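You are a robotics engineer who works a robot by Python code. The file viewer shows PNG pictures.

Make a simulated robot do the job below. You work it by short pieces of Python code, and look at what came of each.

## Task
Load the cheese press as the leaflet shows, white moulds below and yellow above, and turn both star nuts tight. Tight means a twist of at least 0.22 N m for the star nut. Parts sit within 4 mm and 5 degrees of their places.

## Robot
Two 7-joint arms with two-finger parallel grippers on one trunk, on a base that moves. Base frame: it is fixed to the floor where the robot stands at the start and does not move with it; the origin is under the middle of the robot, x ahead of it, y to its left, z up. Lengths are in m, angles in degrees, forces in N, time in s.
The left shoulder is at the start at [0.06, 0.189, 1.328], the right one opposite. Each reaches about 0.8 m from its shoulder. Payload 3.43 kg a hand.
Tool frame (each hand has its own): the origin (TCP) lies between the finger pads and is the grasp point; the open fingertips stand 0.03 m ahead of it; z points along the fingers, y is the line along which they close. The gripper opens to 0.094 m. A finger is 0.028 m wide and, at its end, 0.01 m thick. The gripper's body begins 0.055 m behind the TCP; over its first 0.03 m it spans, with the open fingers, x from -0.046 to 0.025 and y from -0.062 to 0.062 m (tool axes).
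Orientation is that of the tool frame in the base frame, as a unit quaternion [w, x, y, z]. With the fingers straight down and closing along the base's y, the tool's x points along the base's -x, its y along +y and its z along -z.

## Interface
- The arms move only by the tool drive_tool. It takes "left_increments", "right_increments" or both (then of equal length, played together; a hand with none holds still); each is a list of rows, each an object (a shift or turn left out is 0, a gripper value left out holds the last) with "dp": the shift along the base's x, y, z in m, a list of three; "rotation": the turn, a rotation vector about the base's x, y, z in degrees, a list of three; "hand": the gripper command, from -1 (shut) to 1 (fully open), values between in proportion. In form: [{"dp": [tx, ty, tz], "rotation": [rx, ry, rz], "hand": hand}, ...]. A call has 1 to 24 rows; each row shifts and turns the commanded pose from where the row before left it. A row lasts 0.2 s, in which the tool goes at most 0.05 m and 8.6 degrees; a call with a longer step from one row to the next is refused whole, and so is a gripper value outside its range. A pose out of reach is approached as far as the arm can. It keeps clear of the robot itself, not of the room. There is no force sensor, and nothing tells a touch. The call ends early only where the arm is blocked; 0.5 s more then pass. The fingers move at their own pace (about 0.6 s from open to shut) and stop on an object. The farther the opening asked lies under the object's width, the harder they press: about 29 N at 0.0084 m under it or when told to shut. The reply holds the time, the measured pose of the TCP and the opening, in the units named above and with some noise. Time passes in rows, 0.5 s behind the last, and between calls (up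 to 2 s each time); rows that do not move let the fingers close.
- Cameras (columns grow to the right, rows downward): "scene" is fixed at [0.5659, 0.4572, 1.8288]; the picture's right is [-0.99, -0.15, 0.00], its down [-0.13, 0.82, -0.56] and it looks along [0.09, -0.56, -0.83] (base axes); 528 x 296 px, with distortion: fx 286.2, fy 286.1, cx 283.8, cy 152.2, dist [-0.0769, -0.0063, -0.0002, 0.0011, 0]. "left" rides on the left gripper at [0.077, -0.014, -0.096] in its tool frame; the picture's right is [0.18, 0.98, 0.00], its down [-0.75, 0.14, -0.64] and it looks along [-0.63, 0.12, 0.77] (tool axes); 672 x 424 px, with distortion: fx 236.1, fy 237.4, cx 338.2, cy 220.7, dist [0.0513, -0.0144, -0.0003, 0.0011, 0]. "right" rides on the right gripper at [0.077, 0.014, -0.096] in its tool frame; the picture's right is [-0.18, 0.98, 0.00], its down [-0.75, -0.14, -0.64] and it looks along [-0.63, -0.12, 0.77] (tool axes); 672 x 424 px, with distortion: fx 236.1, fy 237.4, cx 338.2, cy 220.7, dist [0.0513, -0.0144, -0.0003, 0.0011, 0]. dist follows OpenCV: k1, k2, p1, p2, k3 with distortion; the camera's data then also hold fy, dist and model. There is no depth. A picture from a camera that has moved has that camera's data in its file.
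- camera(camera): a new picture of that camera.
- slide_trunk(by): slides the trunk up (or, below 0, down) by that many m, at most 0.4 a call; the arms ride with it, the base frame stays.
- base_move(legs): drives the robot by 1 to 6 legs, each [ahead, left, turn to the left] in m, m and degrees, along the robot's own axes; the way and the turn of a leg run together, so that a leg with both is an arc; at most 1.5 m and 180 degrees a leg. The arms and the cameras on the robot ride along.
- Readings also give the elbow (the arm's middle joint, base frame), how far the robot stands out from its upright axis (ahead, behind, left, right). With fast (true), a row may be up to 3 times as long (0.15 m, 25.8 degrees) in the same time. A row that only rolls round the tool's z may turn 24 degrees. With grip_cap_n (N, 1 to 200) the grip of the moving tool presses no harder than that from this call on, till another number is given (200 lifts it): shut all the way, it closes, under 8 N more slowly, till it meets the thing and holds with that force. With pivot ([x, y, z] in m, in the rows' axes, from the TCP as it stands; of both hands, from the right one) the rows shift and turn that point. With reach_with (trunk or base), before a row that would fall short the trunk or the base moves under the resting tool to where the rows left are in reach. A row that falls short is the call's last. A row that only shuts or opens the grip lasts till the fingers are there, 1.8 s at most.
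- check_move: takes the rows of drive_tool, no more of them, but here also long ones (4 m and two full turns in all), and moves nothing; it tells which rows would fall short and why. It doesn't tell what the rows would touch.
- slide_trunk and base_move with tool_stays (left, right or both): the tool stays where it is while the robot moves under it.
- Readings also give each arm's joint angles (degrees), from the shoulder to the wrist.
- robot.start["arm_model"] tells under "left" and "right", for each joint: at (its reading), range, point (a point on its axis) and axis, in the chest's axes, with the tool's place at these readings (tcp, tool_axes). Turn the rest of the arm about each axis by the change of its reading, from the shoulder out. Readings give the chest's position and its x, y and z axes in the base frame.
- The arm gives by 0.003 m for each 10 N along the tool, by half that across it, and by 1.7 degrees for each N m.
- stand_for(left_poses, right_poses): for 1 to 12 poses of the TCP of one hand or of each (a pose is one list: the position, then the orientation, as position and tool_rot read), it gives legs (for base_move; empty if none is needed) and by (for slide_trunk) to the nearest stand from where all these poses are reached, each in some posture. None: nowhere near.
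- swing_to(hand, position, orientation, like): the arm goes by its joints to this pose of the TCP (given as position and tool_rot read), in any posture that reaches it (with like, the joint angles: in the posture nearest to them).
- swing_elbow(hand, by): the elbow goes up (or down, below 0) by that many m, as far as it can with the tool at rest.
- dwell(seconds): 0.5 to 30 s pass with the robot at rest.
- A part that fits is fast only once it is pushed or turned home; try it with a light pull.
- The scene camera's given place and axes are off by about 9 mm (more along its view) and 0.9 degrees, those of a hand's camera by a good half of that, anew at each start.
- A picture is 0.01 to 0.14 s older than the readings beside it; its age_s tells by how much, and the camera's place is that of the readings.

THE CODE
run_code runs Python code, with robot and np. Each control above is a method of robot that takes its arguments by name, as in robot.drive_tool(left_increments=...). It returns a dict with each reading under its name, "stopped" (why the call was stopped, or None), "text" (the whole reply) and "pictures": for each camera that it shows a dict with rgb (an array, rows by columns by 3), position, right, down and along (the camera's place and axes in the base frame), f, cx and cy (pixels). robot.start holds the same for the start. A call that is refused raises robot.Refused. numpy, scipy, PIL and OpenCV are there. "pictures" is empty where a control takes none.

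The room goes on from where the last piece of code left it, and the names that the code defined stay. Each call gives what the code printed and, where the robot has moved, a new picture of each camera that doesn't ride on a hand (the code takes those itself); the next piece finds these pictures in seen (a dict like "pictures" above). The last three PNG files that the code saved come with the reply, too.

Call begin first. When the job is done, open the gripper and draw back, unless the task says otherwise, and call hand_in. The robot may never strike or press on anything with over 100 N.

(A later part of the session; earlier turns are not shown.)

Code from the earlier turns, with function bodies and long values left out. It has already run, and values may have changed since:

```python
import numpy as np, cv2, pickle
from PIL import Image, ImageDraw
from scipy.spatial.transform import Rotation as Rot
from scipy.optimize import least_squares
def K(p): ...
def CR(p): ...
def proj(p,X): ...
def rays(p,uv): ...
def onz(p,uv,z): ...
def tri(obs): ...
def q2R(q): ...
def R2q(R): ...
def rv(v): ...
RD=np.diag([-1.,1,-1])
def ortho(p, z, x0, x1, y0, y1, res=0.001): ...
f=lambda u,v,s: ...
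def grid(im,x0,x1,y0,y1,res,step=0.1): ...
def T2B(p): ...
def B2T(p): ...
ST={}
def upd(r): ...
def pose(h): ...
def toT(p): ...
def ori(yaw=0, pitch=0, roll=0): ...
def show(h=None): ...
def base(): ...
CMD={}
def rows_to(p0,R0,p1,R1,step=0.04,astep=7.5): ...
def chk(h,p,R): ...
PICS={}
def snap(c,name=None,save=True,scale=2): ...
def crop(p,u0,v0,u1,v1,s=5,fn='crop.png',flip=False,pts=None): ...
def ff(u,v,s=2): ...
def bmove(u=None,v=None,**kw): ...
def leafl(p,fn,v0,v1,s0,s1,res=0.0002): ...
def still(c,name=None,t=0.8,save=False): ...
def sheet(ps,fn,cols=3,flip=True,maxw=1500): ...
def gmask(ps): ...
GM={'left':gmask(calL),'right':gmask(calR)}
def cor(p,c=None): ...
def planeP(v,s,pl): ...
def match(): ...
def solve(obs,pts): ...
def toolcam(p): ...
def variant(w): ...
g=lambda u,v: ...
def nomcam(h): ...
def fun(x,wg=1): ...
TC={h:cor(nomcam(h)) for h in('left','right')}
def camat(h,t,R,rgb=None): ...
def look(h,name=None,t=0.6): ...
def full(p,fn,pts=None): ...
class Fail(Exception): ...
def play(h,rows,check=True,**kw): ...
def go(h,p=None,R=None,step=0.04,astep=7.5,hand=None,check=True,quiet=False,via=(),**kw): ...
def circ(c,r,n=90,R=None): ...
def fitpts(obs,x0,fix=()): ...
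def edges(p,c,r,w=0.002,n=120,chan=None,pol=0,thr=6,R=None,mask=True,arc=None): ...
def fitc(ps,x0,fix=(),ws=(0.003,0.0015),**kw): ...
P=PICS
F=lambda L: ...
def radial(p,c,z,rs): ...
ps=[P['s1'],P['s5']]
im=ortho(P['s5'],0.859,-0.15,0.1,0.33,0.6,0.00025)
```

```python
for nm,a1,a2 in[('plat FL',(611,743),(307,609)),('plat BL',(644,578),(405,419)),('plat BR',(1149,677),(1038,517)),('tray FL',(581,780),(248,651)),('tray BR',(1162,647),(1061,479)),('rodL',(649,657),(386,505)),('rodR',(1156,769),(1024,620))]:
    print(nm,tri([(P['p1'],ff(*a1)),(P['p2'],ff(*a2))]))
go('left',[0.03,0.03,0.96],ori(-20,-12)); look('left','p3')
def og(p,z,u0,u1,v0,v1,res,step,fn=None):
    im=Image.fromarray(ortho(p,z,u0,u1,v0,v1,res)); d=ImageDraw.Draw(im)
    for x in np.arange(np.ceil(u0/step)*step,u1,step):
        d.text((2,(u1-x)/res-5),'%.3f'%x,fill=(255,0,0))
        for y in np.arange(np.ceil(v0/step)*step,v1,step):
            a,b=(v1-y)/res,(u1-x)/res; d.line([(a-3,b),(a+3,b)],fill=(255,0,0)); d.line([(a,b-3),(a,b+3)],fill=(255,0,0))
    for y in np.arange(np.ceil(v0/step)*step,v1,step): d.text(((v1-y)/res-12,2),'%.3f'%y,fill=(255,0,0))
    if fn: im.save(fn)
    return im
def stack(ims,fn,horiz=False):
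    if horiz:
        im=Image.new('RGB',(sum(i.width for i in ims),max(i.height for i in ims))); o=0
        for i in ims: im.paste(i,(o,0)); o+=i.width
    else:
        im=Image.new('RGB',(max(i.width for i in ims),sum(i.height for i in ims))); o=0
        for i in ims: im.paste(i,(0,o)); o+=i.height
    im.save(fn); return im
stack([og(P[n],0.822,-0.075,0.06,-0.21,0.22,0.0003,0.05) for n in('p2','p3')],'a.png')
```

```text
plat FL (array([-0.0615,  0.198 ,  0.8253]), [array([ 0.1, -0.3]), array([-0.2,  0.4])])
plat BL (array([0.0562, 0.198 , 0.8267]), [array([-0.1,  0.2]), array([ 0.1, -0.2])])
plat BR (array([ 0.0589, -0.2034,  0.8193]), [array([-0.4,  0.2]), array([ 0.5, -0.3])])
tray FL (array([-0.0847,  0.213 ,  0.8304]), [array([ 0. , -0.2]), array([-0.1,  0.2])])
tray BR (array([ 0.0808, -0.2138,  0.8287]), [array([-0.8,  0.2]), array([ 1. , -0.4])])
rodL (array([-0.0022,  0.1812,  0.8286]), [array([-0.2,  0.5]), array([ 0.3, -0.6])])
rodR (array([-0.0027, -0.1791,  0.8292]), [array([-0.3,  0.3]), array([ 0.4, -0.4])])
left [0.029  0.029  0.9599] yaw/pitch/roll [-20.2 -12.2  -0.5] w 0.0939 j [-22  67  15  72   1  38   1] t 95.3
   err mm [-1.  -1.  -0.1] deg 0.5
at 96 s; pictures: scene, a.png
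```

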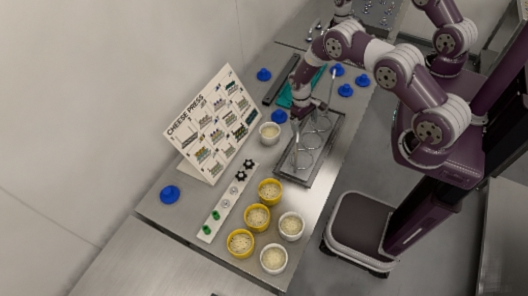

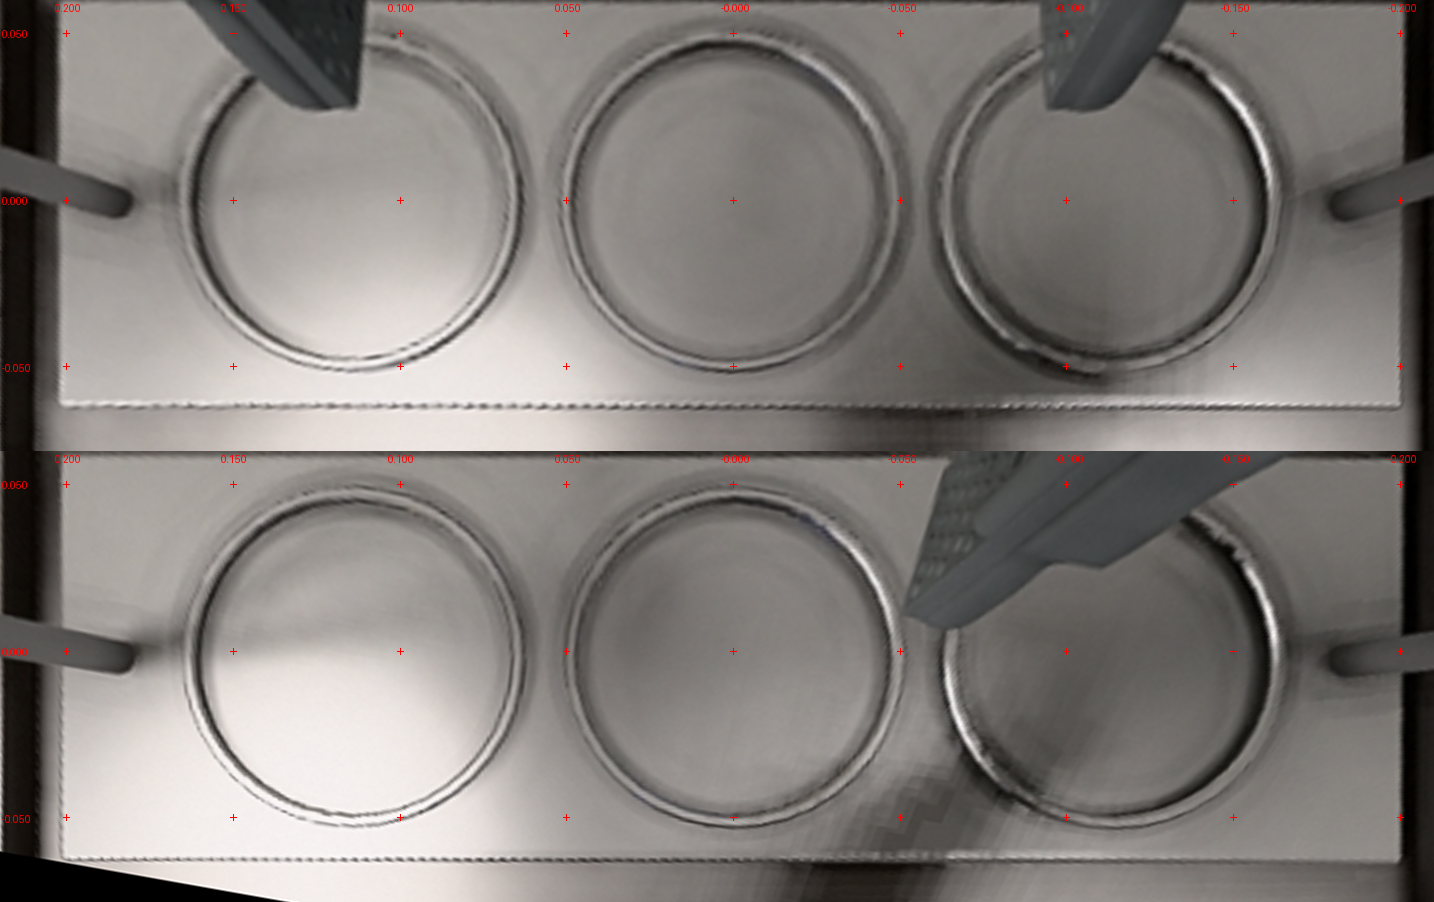

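```python
pp=[P['p1'],P['p2'],P['p3']]
for v in(0.113,0,-0.112):
    print(fitc(pp,[-0.0015,v,0.825,0.047],pol=1,ws=(0.002,0.0015),thr=3),fitc(pp,[-0.0015,v,0.825,0.0505],pol=-1,ws=(0.002,0.0015),thr=3))
blue=lambda i:i[...,2]-i[...,0]
q=[P['s2'],P['s3']]
for nm,a1,a2 in[('hole L',(465,675),(333,497)),('hole R',(898,625),(769,427)),('pl FL',(419,781),(283,586)),('pl FR',(959,714),(814,492)),('pl BL',(455,596),(324,432)),('pl BR',(889,551),(768,372)),('rail B R top',(854,546),(730,361)),('rail F R',(917,710),(772,486)),('rail F L',(468,763),(332,563)),('bar hole L',(459,546),(324,387)),('bar hole R',(833,499),(717,329)),('bar BR',(853,484),(738,313)),('bar FR top',(866,513),(748,341)),('bar FL top',(424,570),(285,408)),('knob A',(329,669),(173,490)),('knob C',(989,828),(824,566))]:
    print(nm,tri([(q[0],ff(*a1)),(q[1],ff(*a2))]))
print('disc A',fitc(q+[P['p2']],[0.21,-0.085,0.806,0.04],chan=blue,pol=-1,ws=(0.012,0.006,0.003,0.002)))
print('disc C',fitc(q,[0.065,-0.505,0.806,0.04],chan=blue,pol=-1,ws=(0.012,0.006,0.003,0.002)))
```

```text
(array([-0.0024,  0.1114,  0.8306,  0.0464]), np.float64(0.37), [120, 101, 120]) (array([-0.0023,  0.1114,  0.8312,  0.0485]), np.float64(0.34), [120, 101, 120])
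(array([-0.0027,  0.0012,  0.8299,  0.0464]), np.float64(0.43), [120, 119, 120]) (array([-0.0024,  0.0009,  0.8301,  0.0487]), np.float64(0.41), [120, 120, 106])
(array([-0.0027, -0.1098,  0.8283,  0.0463]), np.float64(0.6), [120, 98, 70]) (array([-0.0026, -0.1105,  0.827 ,  0.0493]), np.float64(0.59), [119, 98, 77])
hole L (array([ 0.1856, -0.165 ,  0.8121]), [array([-0.2,  0.1]), array([ 0.2, -0.1])])
hole R (array([ 0.1878, -0.5251,  0.8113]), [array([-0.6,  0.3]), array([ 0.6, -0.4])])
pl FL (array([ 0.1232, -0.1441,  0.8085]), [array([ 0., -0.]), array([-0.,  0.])])
pl FR (array([ 0.1243, -0.5465,  0.8037]), [array([-0.,  0.]), array([ 0., -0.])])
pl BL (array([ 0.2494, -0.145 ,  0.8121]), [array([-0.5,  0.4]), array([ 0.6, -0.3])])
pl BR (array([ 0.2527, -0.5464,  0.8068]), [array([-0.4,  0.2]), array([ 0.4, -0.2])])
rail B R top (array([ 0.2474, -0.5015,  0.8381]), [array([-0.5,  0.3]), array([ 0.4, -0.3])])
rail F R (array([ 0.1268, -0.5062,  0.8246]), [array([ 0.1, -0.1]), array([-0.1,  0.1])])
rail F L (array([ 0.1279, -0.1809,  0.8217]), [array([-0.,  0.]), array([ 0., -0.])])
bar hole L (array([ 0.2903, -0.1434,  0.8234]), [array([-0.1,  0.1]), array([ 0.2, -0.1])])
bar hole R (array([ 0.3027, -0.505 ,  0.8233]), [array([-0.4,  0.2]), array([ 0.4, -0.2])])
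bar BR (array([ 0.314 , -0.5284,  0.83  ]), [array([-0.8,  0.4]), array([ 0.8, -0.5])])
bar FR top (array([ 0.2886, -0.5351,  0.8155]), [array([-0.3,  0.1]), array([ 0.2, -0.2])])
bar FL top (array([ 0.2701, -0.1184,  0.8254]), [array([-0.4,  0.2]), array([ 0.4, -0.2])])
knob A (array([ 0.194 , -0.0756,  0.8422]), [array([-0.5,  0.3]), array([ 0.6, -0.3])])
knob C (array([ 0.0618, -0.5256,  0.8192]), [array([ 0.3, -0.1]), array([-0.2,  0.2])])
disc A (array([ 0.1936, -0.0759,  0.8086,  0.04  ]), np.float64(0.81), [119, 94, 92])
disc C (array([ 0.0578, -0.5169,  0.8076,  0.0398]), np.float64(0.66), [57, 120])
at 96 s; pictures: none, as the robot has not moved
```

```python
def hv(w): return float(np.clip(-1+2*w/0.094,-1,1))
def grip(h,w,n=3,**kw):
    r=play(h,[{'hand':hv(w)}]+[{}]*n,check=False,**kw); print('width',ST[h+'_gripper_width']); return ST[h+'_gripper_width']
try: print(robot.check_move(left_increments=[{'hand':0.0},{}])['text'])
except Exception as e: print(e)
go('left',[-0.086,0.355,0.96],ori(0,0),via=[([-0.03,0.03,1.0],ori(0,0)),([-0.12,0.03,1.0],None),([-0.12,0.30,1.0],None)])
p=look('left','w2a'); 
print(fitc([p],[-0.086,0.397,0.861,0.042],fix=(2,),pol=1,ws=(0.003,0.0015)),fitc([p],[-0.086,0.397,0.861,0.0456],fix=(2,),ws=(0.002,0.0015)))
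full(p,'a.png',pts=proj(p,np.r_[circ([-0.086,0.397,0.861],0.0456),circ([-0.086,0.397,0.802],0.045)]))
```

```text
every row is in reach
left [-0.0878  0.3545  0.9587] yaw/pitch/roll [-0.  -0.1 -0.6] w 0.0939 j [ 32  26  65  77   2  12 -35] t 99.5
   err mm [-1.8 -0.5 -1.3] deg 0.6
(array([-0.0837,  0.3972,  0.861 ,  0.0423]), np.float64(0.53), [107]) (array([-0.084 ,  0.3968,  0.861 ,  0.0459]), np.float64(0.3), [113])
at 100 s; pictures: scene, a.png
```

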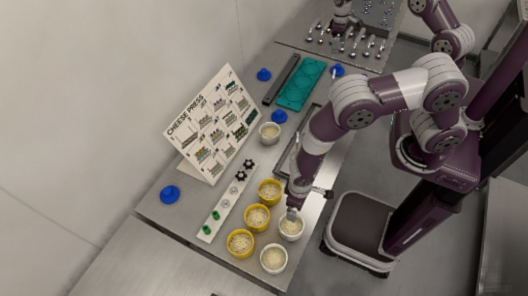

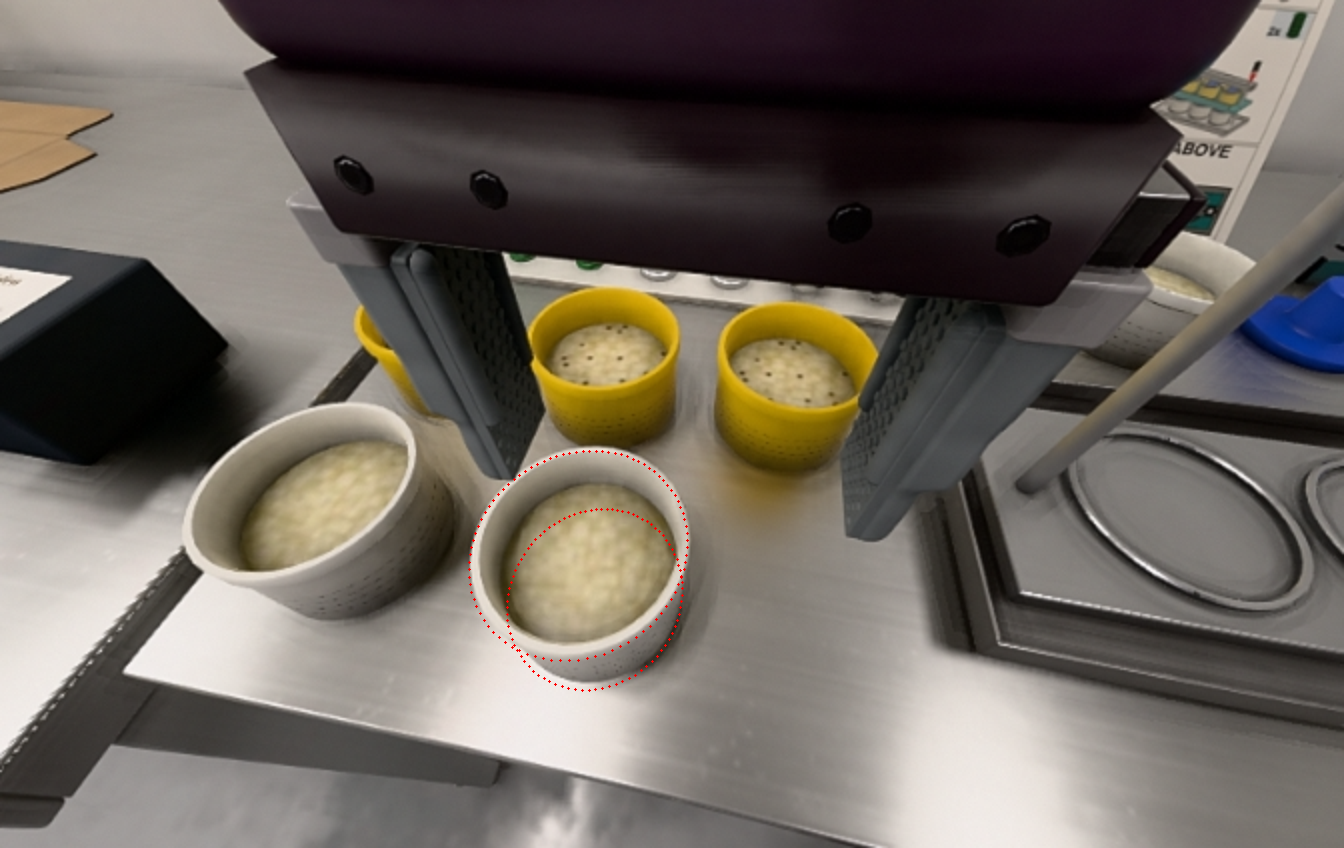

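```python
print('table',tri([(P['w2a'],ff(124,672)),(P['s5'],ff(444,692))]))
pp=[P['w2a'],P['s5'],P['s1']]
print(fitc(pp,[-0.086,0.397,0.861,0.0456],ws=(0.002,0.0015)),fitc(pp,[-0.081,0.5275,0.861,0.0456],ws=(0.002,0.0015)))
print('bottom',fitc([P['w2a']],[-0.0845,0.397,0.802,0.043],fix=(0,1,2),pol=1,ws=(0.004,0.002),arc=lambda a:150<a<260))
def bias(h,p):
    c=CMD[h]; return p['tcp']-c[0], Rot.from_matrix(p['R']@c[1].T).as_rotvec(degrees=True)
print(bias('left',p))
go('left',[-0.084,0.397-0.0425+0.0005,0.905],ori(0,0),hand=hv(0.032))
p=look('left','w2b'); print(bias('left',p)); full(p,'a.png',pts=proj(p,circ([-0.0845,0.397,0.861],0.0456)))
```

```text
table (array([-0.1591,  0.5989,  0.8015]), [array([ 1.4, -0.9]), array([-0.6,  0.8])])
(array([-0.0856,  0.3972,  0.8618,  0.0456]), np.float64(0.61), [88, 110, 78]) (array([-0.0809,  0.5269,  0.863 ,  0.0454]), np.float64(0.54), [118, 110, 118])
bottom (array([-0.0845,  0.397 ,  0.802 ,  0.0437]), np.float64(0.57), [23])
(array([-0.001 ,  0.0007,  0.0007]), array([-0.3741,  0.002 , -0.1046]))
left [-0.086   0.3564  0.9032] yaw/pitch/roll [-0.2  0.1 -0.3] w 0.0322 j [ 32  39  65  68   2   8 -34] t 100.9
   err mm [-2.   1.4 -1.8] deg 0.4
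(array([-0.0019,  0.0005, -0.0025]), array([-0.2839, -0.24  , -0.1761]))
at 101 s; pictures: scene, a.png
```

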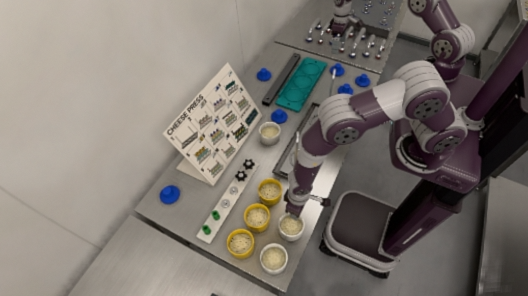

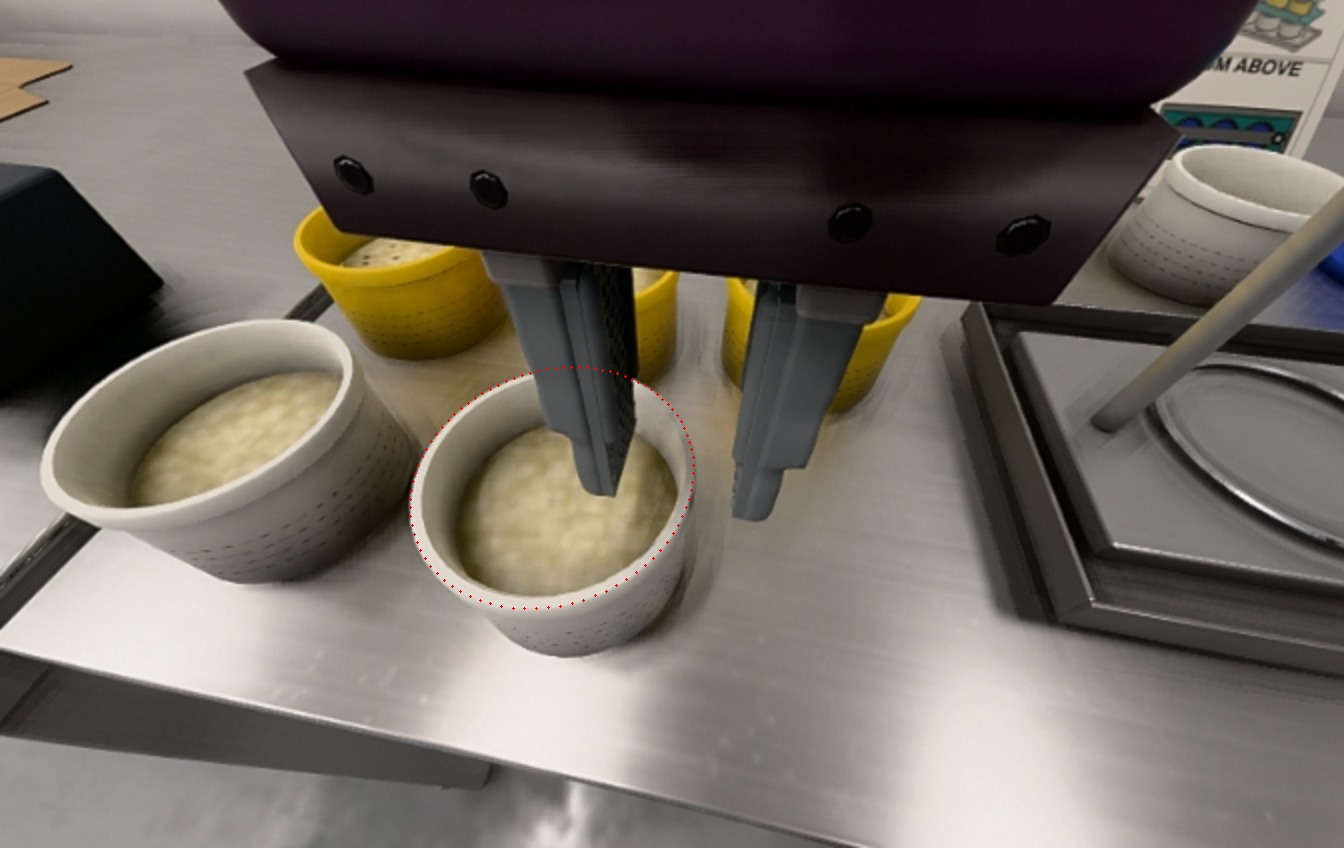

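```python
go('left',[-0.0835,0.3545,0.873],step=0.015)
p0=look('left','w2c')
grip('left',0.012,2); grip('left',0,3)
p1=look('left','w2d')
go('left',[-0.0835,0.3545,0.893],step=0.01)
p2=look('left','w2e')
stack([crop(q,230,60,530,300,3,None,flip=True) for q in(p1,p2)],'a.png',True); full(p2,'b.png')
```

```text
left [-0.0863  0.3538  0.8713] yaw/pitch/roll [-0.2  0.1 -0.3] w 0.0322 j [ 31  46  64  63   3   7 -34] t 103.2
   err mm [-2.8 -0.7 -1.7] deg 0.4
width 0.0121
width 0.0059
left [-0.0853  0.3548  0.8916] yaw/pitch/roll [-0.  -0.1 -0.4] w 0.0059 j [ 31  42  64  66   3   8 -34] t 107.5
   err mm [-1.8  0.3 -1.4] deg 0.4
at 108 s; pictures: scene, a.png, b.png
```

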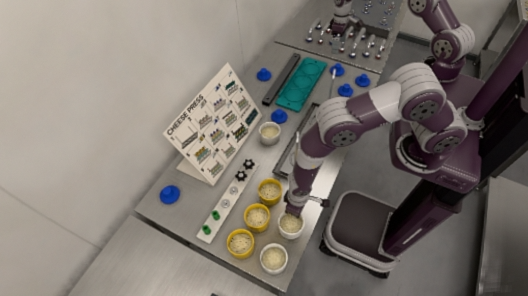

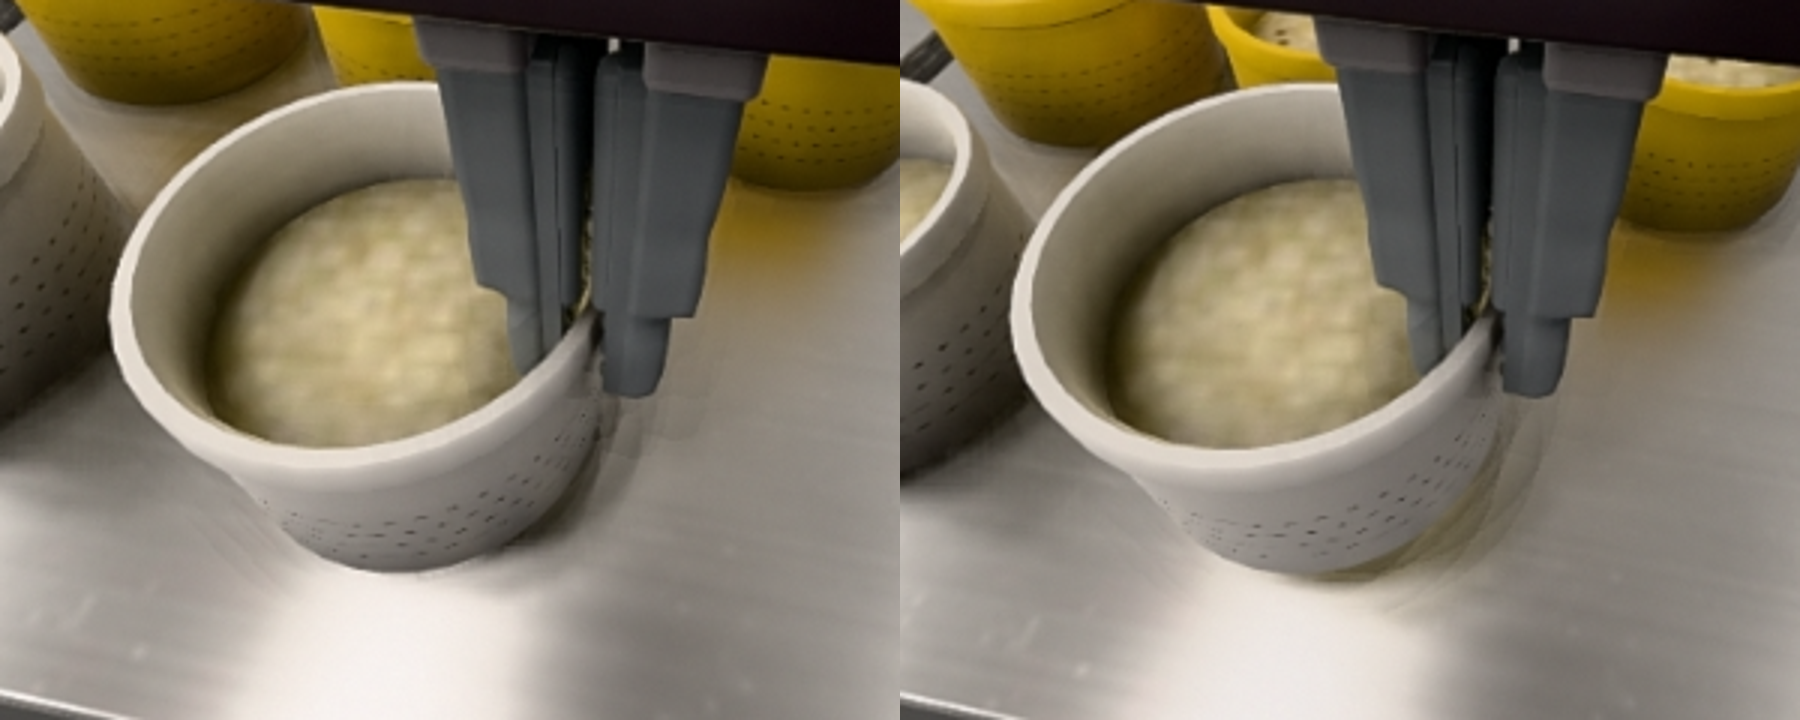

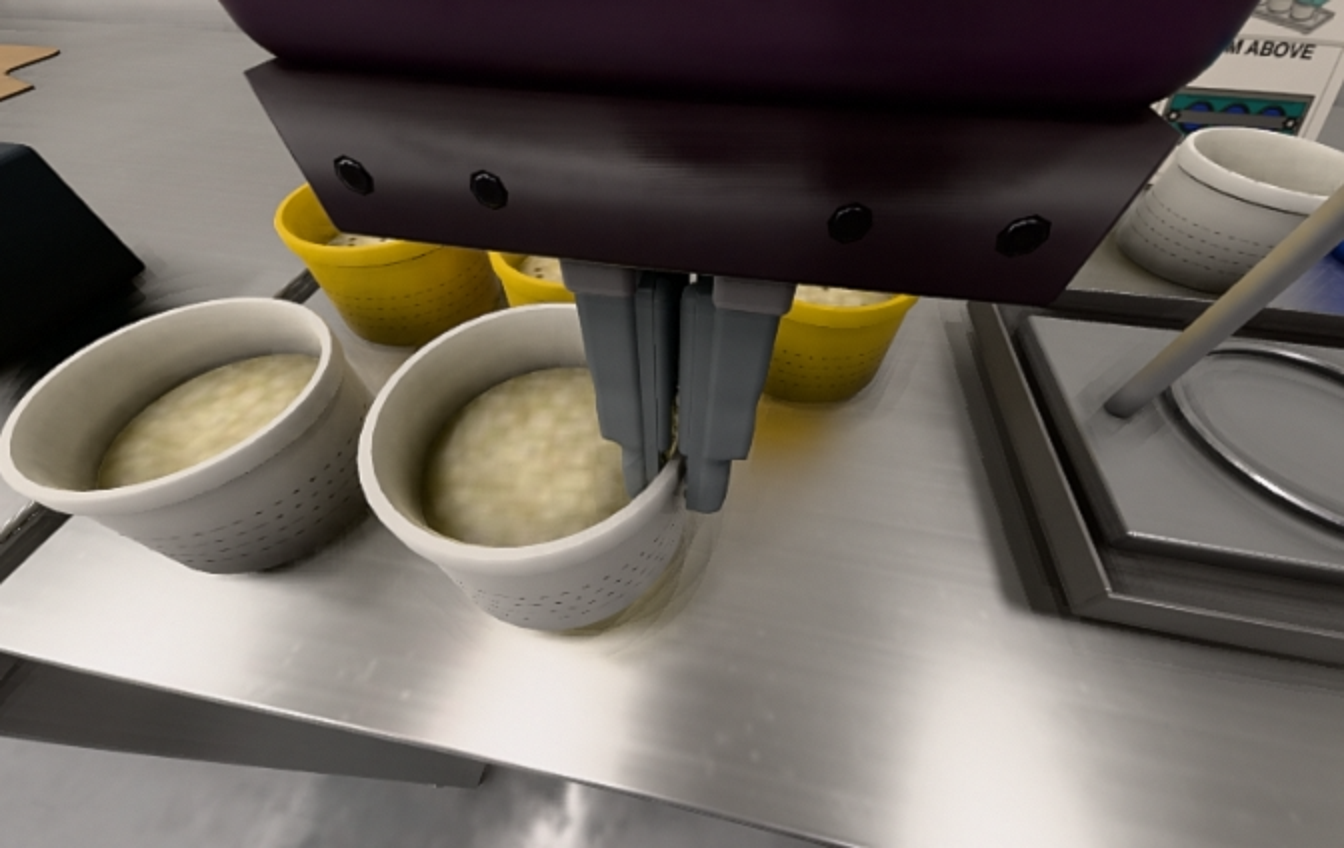

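```python
def boxmask(h,boxes,dil=5):
    m=np.zeros((424,672),np.uint8)
    for (x0,x1,y0,y1,z0,z1) in boxes:
        g=np.array([[x,y,z] for x in np.linspace(x0,x1,3) for y in np.linspace(y0,y1,3) for z in np.linspace(z0,z1,3)])
        cv2.fillConvexPoly(m,cv2.convexHull(np.round(proj(TC[h],g)).astype(np.int32)),1)
    return cv2.dilate(m,np.ones((dil,dil)))
def gm(h,w):
    b=[]
    for s in(1,-1):
        b+=[(-.0145,.0145,s*w/2,s*(w/2+.0095),.005,.030),(-.0145,.0145,s*w/2,s*(w/2+.016),-.045,.012),(-.016,.016,s*(w/2+.004),s*(w/2+.02),-.056,-.042)]
    m=boxmask(h,b); vv,uu=np.mgrid[:424,:672]
    a,c=(ff(345,232),ff(1048,304)) if h=='left' else (ff(378,342),ff(1000,268))
    line=a[1]+(uu-a[0])*(c[1]-a[1])/(c[0]-a[0])
    return m|(GM[h]&(vv>line-3)).astype(np.uint8)|((vv>line-3)&(uu>min(a[0],c[0]))&(uu<max(a[0],c[0]))).astype(np.uint8)
def inhand(p):
    q=camat(p['cam'],np.zeros(3),RD,p['rgb']); q['w']=p['w']; return q
def tiltR(t): return Rot.from_rotvec([t[0],t[1],0]).as_matrix()
def fitobj(ps,x0,feats,fix=(),ws=(0.003,0.0015),prior=None,ret=False):
    x=np.array(x0,float); free=[i for i in range(5) if i not in fix]
    for w in ws:
        R=tiltR(x[3:]); obs=[]
        for p in ps:
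            m=gm(p['cam'],p['w'])
            for ft in feats:
                kw={k:v for k,v in ft.items() if k not in('h','r','wmax')}
                e=edges(p,x[:3]+R[:,2]*ft['h'],ft['r'],min(w,ft.get('wmax',1)),R=R,mask=m,**kw)
                if len(e)>2: obs.append((p,ft,e,rays(p,e)))
        def fun(y):
            z=x.copy(); z[free]=y; R=tiltR(z[3:]); r=[]
            for p,ft,e,d in obs:
                o=R.T@(p['position']-z[:3]); dd=d@R; t=(ft['h']-o[2])/dd[:,2]; Q=o+dd*t[:,None]
                rr=np.hypot(Q[:,0],Q[:,1]); n=Q[:,:2]/rr[:,None]
                sc=1/np.sqrt(1+((n*dd[:,:2]).sum(1)/dd[:,2])**2)
                r.append((rr-ft['r'])*sc/t*236)
            if prior is not None: r.append((z-np.array(x0))/np.array(prior))
            return np.concatenate(r)
        s=least_squares(fun,x[free],x_scale=np.array([.001]*3+[.02]*2)[free],loss='soft_l1',f_scale=0.4); x[free]=s.x
    info='c %s tilt %s rms %.2fpx n %s'%(np.round(x[:3]*1000,1),np.round(np.degrees(x[3:]),1),np.sqrt(np.mean(s.fun**2)),[len(o[2]) for o in obs])
    return (x,info,obs) if ret else (x,info)
def drawobj(p,x,feats):
    R=tiltR(x[3:]); return proj(p,np.vstack([circ(x[:3]+R[:,2]*f_['h'],f_['r'],60,R) for f_ in feats]))
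MW=[dict(h=0.06,r=0.042,pol=1,thr=4),dict(h=0.06,r=0.0456,pol=-1,thr=4,wmax=0.002)]
for n in('w2a','w2b','w2c','w2d'):
    print(n,fitobj([P[n]],[-0.085,0.397,0.802,0,0],MW)[1],'|',fitobj([P[n]],[-0.085,0.397,0.802,0,0],MW,fix=(3,4))[1],P[n]['tcp'])
for n in('w2c','w2d','w2e'):
    q=inhand(P[n]); x,i=fitobj([q],[0,0.0425,-0.069,0,0],MW); print(n,i)
q=inhand(P['w2c']); x,i=fitobj([q],[0,0.0425,-0.069,0,0],MW,fix=(3,4)); print(i)
print('bottom',fitc([q],[*x[:3],0.043],fix=(0,1,2),pol=0,ws=(0.004,0.002),arc=lambda a:140<a<240,mask=False))
qq=dict(q); qq['rgb']=(q['rgb']*(1-0.4*gm('left',q['w']))[...,None]).astype(np.uint8)
crop(qq,230,60,530,300,4,'a.png',flip=True,pts=drawobj(q,x,MW+[dict(h=0,r=0.043)]))
```

```text
w2a c [-84.4 396.5 802.5] tilt [-0.1 -0. ] rms 0.40px n [107, 113] | c [-84.4 396.6 802.5] tilt [0. 0.] rms 0.38px n [105, 113] [-0.087   0.3557  0.9607]
w2b c [-84.9 396.4 801.2] tilt [-0.4 -0.3] rms 0.51px n [84, 98] | c [-85.2 396.8 801.1] tilt [0. 0.] rms 0.53px n [86, 98] [-0.0859  0.3555  0.9025]
w2c c [-85.7 396.5 801.7] tilt [-0.2 -0.3] rms 0.67px n [95, 92] | c [-86.  396.7 801.7] tilt [0. 0.] rms 0.69px n [95, 92] [-0.0866  0.353   0.8714]
w2d c [-85.8 394.4 803.5] tilt [-0.8  0.3] rms 0.56px n [74, 71] | c [-85.  396.  802.2] tilt [0. 0.] rms 0.59px n [74, 71] [-0.0863  0.3534  0.8723]
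w2c c [  0.6  43.8 -69.5] tilt [ 0.  -0.2] rms 0.70px n [95, 93]
w2d c [  0.5  41.2 -68.9] tilt [-0.6  0.3] rms 0.57px n [74, 71]
w2e c [  0.7  41.2 -69.2] tilt [-0.8  0.1] rms 0.60px n [74, 71]
c [  0.4  43.7 -69.4] tilt [0. 0.] rms 0.71px n [95, 93]
bottom (array([ 0.0004,  0.0437, -0.0694,  0.0438]), np.float64(0.51), [31])
at 108 s; pictures: a.png
```

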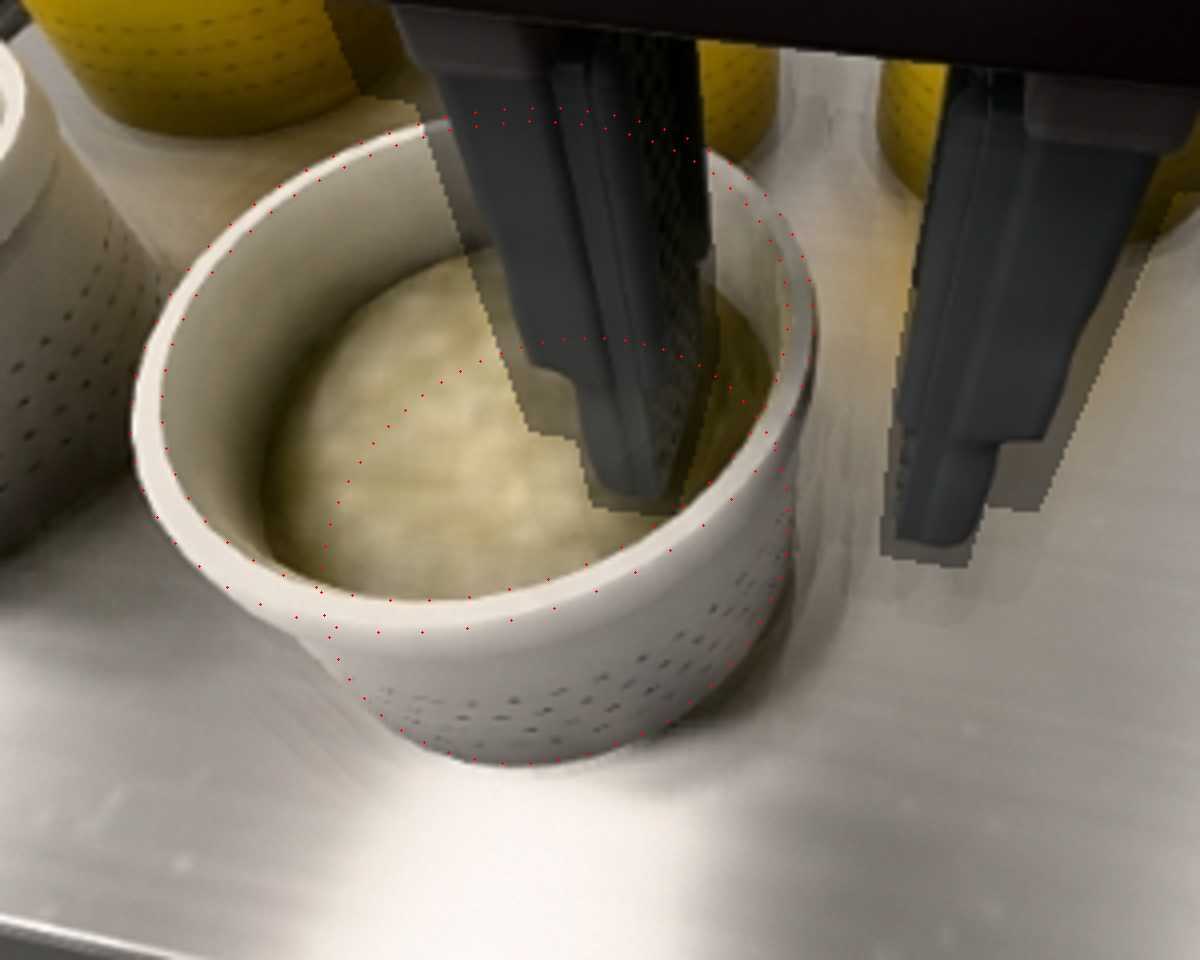

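```python
MB=MW+[dict(h=0,r=0.0437,pol=0,thr=5,arc=lambda a:140<a<250,wmax=0.002)]
print(fitobj([inhand(P['w2e'])],[0,0.0415,-0.069,0,0],MB)[1])
RING=[np.array([-0.0025,0.1113]),np.array([-0.0025,0.0007]),np.array([-0.0026,-0.110])]
go('left',[-0.002,0.0695,0.945],via=[([-0.105,0.3545,0.955],None),([-0.105,0.0695,0.955],None)],step=0.025)
p=look('left','w2f'); print(bias('left',p))
print(fitobj([inhand(p)],[0,0.0415,-0.069,0,0],MB)[1])
full(p,'a.png',pts=proj(p,np.vstack([circ([*c,0.830],0.0465) for c in RING])))
```

```text
c [  1.   41.9 -69.7] tilt [-0.5  0. ] rms 0.68px n [74, 71, 36]
left [-0.0022  0.0672  0.9424] yaw/pitch/roll [-0.  -0.1 -0.2] w 0.0059 j [-19  67   2 104   3   6  16] t 112.9
   err mm [-0.2 -2.3 -2.6] deg 0.3
(array([-0.0019, -0.0017, -0.0023]), array([-0.2559,  0.0056, -0.0362]))
c [  1.   42.  -69.9] tilt [-0.4  0.2] rms 0.51px n [74, 71, 33]
at 114 s; pictures: scene, a.png
```

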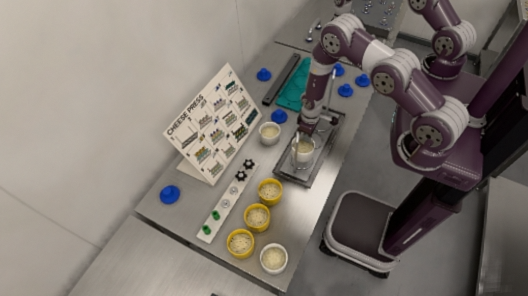

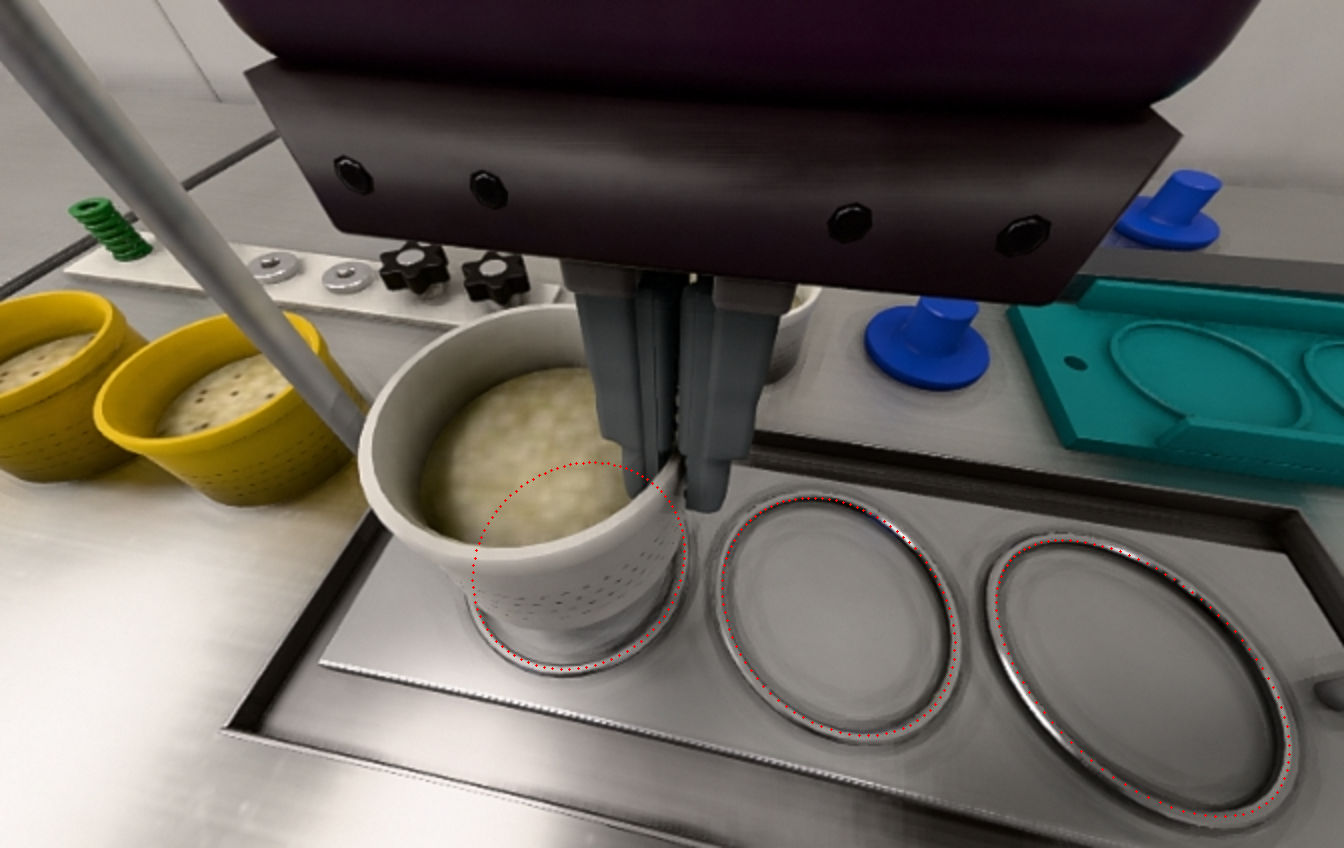

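```python
RF=[dict(h=0,r=0.0464,pol=1,thr=3,wmax=0.002),dict(h=0,r=0.0490,pol=-1,thr=3,wmax=0.002)]
def ringfit(p,c,z=0.830): return fitobj([p],[*c,z,0,0],RF,fix=(2,3,4))
print(ringfit(p,RING[1])[1],ringfit(p,RING[2])[1])
go('left',[-0.002,0.0713,0.907],step=0.015)
p=look('left','w2g'); print(bias('left',p)); print(ringfit(p,RING[1])[1],ringfit(p,RING[2])[1])
x,i=fitobj([p],[*RING[0],0.835,0,0],MW); print(i)
crop(p,170,60,530,260,4,'a.png',flip=True)
```

```text
c [ -2.2   1.2 830. ] tilt [0. 0.] rms 0.49px n [119, 120] c [  -2.7 -109.1  830. ] tilt [0. 0.] rms 0.50px n [112, 116]
left [-0.0043  0.0701  0.9063] yaw/pitch/roll [-0.   0.  -0.2] w 0.0059 j [-18  73   3  98   3   5  15] t 114.6
   err mm [-2.3 -1.2 -0.7] deg 0.2
(array([-0.0029, -0.0014, -0.0005]), array([-0.3212, -0.1605, -0.0401]))
c [ -2.8   0.9 830. ] tilt [0. 0.] rms 0.56px n [108, 109] c [  -3.1 -110.   830. ] tilt [0. 0.] rms 0.49px n [87, 74]
c [ -3.9 110.6 836.9] tilt [-1.4 -0.1] rms 0.60px n [74, 71]
at 115 s; pictures: scene, a.png
```

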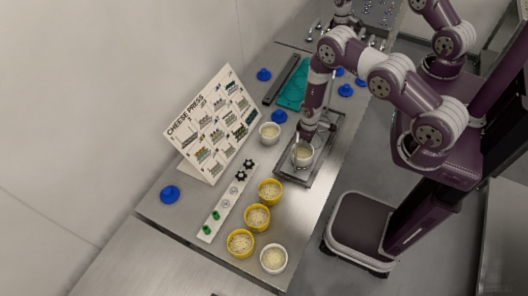

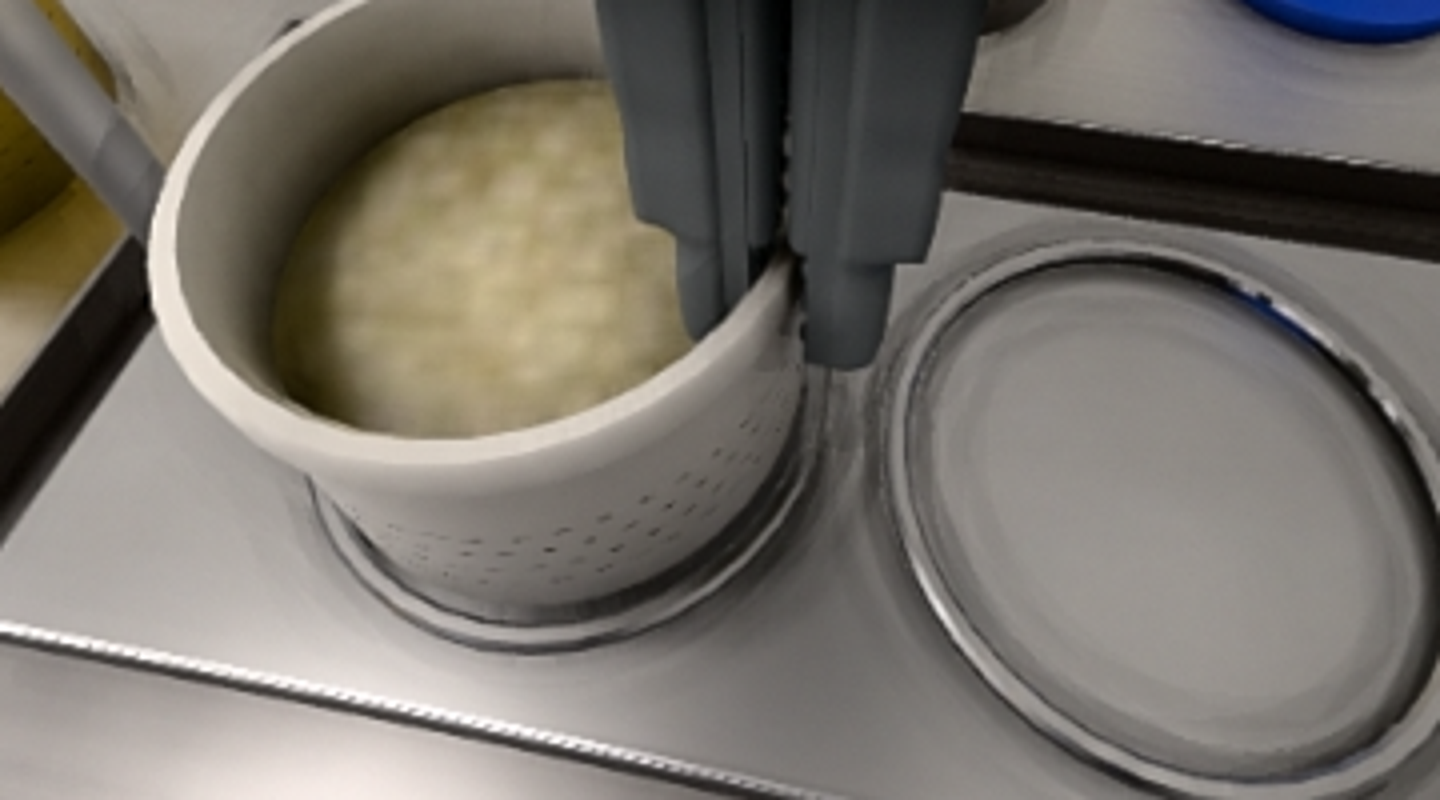

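```python
go('left',[-0.001,0.0713,0.8955],step=0.004)
p=look('left','w2h'); print(bias('left',p),fitobj([p],[*RING[0],0.826,0,0],MW)[1],fitobj([inhand(p)],[0,0.0415,-0.069,0,0],MW)[1])
grip('left',0.014,2); grip('left',0.028,1)
p2=look('left','w2i'); print(bias('left',p2),fitobj([p2],[*RING[0],0.826,0,0],MW)[1])
go('left',[-0.001,0.0713,0.97],step=0.02)
p3=look('left','w2j'); print(fitobj([p3],[*RING[0],0.826,0,0],MW)[1],ringfit(p3,RING[1])[1])
stack([crop(q,270,60,510,260,3,None,flip=True) for q in(p,p2)],'a.png',True); full(p3,'b.png')
```

```text
left [-0.0023  0.0696  0.8994] yaw/pitch/roll [-0.   0.1  0. ] w 0.0059 j [-18  75   3  97   0   5  18] t 116.0
   err mm [-1.3 -1.7  3.9] deg 0.1
(array([-0.0022, -0.0012,  0.0049]), array([-0.0777, -0.1634, -0.1326])) c [ -9.6 106.7 832.3] tilt [-2.6  5.3] rms 0.80px n [46, 38] c [  1.   41.8 -69.5] tilt [-0.6 -0. ] rms 0.62px n [74, 71]
width 0.014
width 0.0278
(array([-0.0014, -0.0016, -0.0007]), array([ 0.0248,  0.0484, -0.0875])) c [ -2.4 110.9 828. ] tilt [-0.  -0.7] rms 1.19px n [43, 59]
left [-0.0017  0.0698  0.9699] yaw/pitch/roll [-0.2 -0.   0. ] w 0.0278 j [-18  62   3 106   0   9  18] t 120.5
   err mm [-0.7 -1.5 -0.1] deg 0.2
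c [ -9.2 109.7 826.4] tilt [-2.8  7.1] rms 0.65px n [74, 60] c [ -1.4   0.5 830. ] tilt [0. 0.] rms 0.40px n [119, 117]
at 121 s; pictures: scene, a.png, b.png
```

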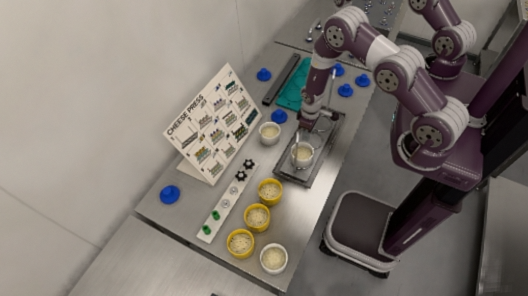

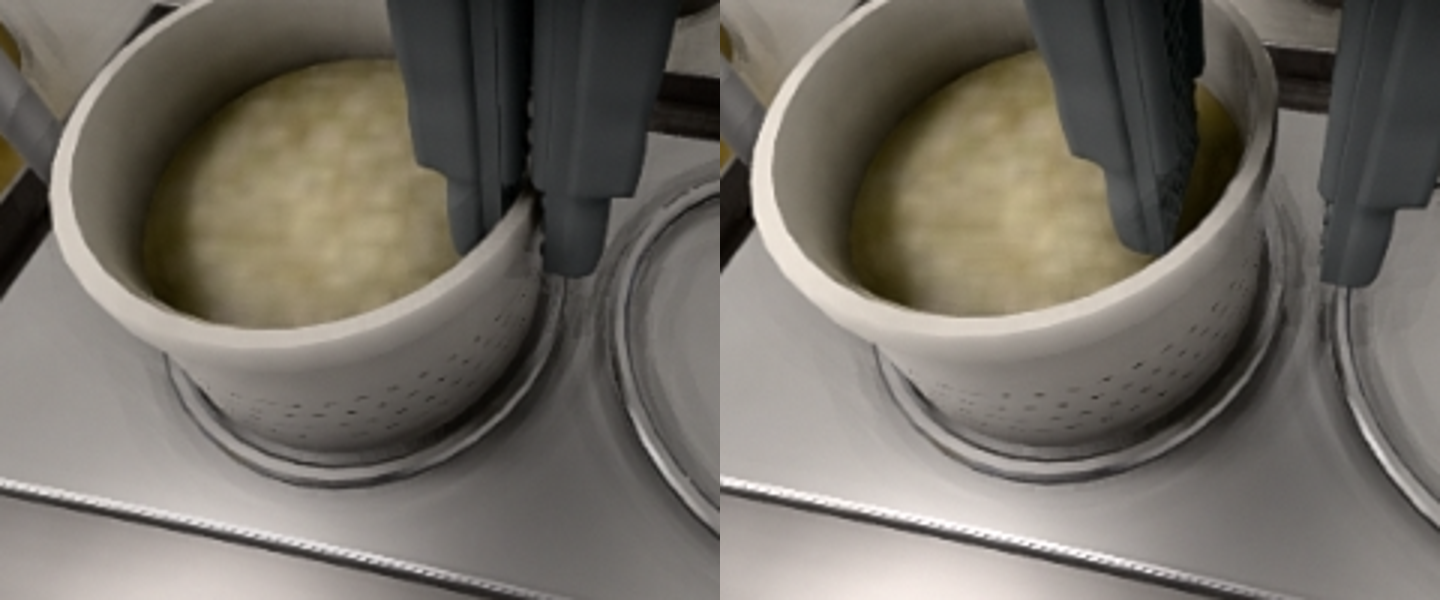

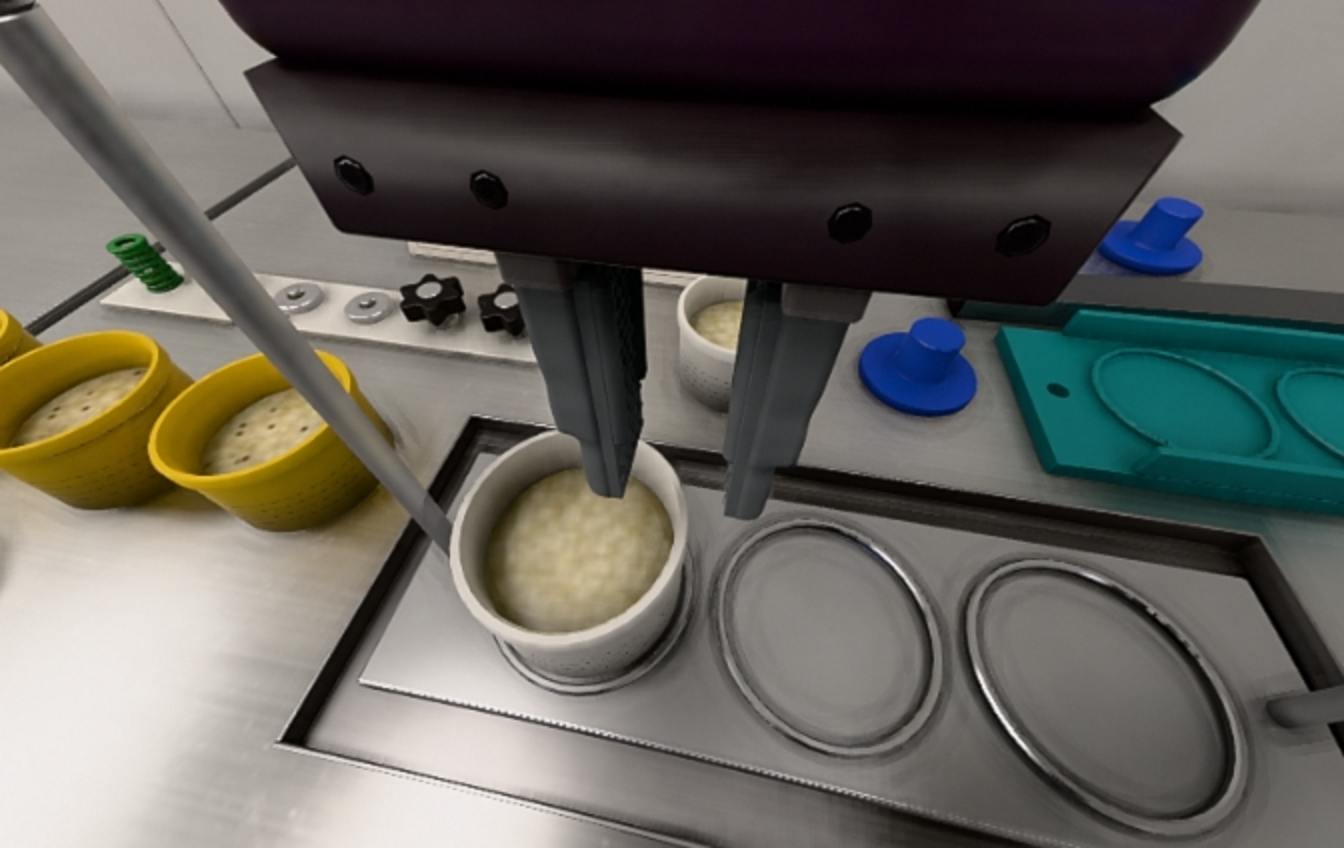

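```python
for n in('w2i','w2j'):
    x,i=fitobj([P[n]],[*RING[0],0.830,0,0],MW,ws=(0.003,0.002,0.0015)); print(n,i)
x,i=fitobj([P['w2i'],P['w2j']],[*RING[0],0.830,0,0],MW,ws=(0.003,0.002,0.0015)); print(i)
go('left',[-0.06,0.03,0.95],ori(20,0))
p=look('left','w2k'); x,i=fitobj([p],[*RING[0],0.830,0,0],MW,ws=(0.003,0.002,0.0015)); print(i)
for nm,a in [('FL',[('w2f',(319,662)),('w2j',(358,682)),('p2',(307,609)),('p1',(611,743))])]:
    print(nm,tri([(P[n],ff(*b)) for n,b in a]))
crop(p,220,100,480,280,5,'a.png',flip=True)
```

```text
w2i c [ -1.7 111.1 831. ] tilt [-1.1 -0.2] rms 0.67px n [93, 93]
w2j c [ -1.  111.9 831.1] tilt [-0.6 -0.2] rms 0.42px n [93, 98]
c [ -1.  111.6 830.7] tilt [-0.8 -0.5] rms 0.63px n [94, 92, 95, 99]
left [-0.0611  0.0287  0.949 ] yaw/pitch/roll [19.7  0.2 -0.1] w 0.0278 j [-28  62   8 110   9  -1  38] t 122.2
   err mm [-1.1 -1.3 -1. ] deg 0.4
c [ -2.4 111.6 830.9] tilt [-0.5  0.3] rms 0.39px n [58, 60]
FL (array([-0.0613,  0.198 ,  0.8266]), [array([-0.3, -0.1]), array([-0.4, -0.7]), array([0.4, 0.7]), array([ 0.1, -0.2])])
at 123 s; pictures: scene, a.png
```

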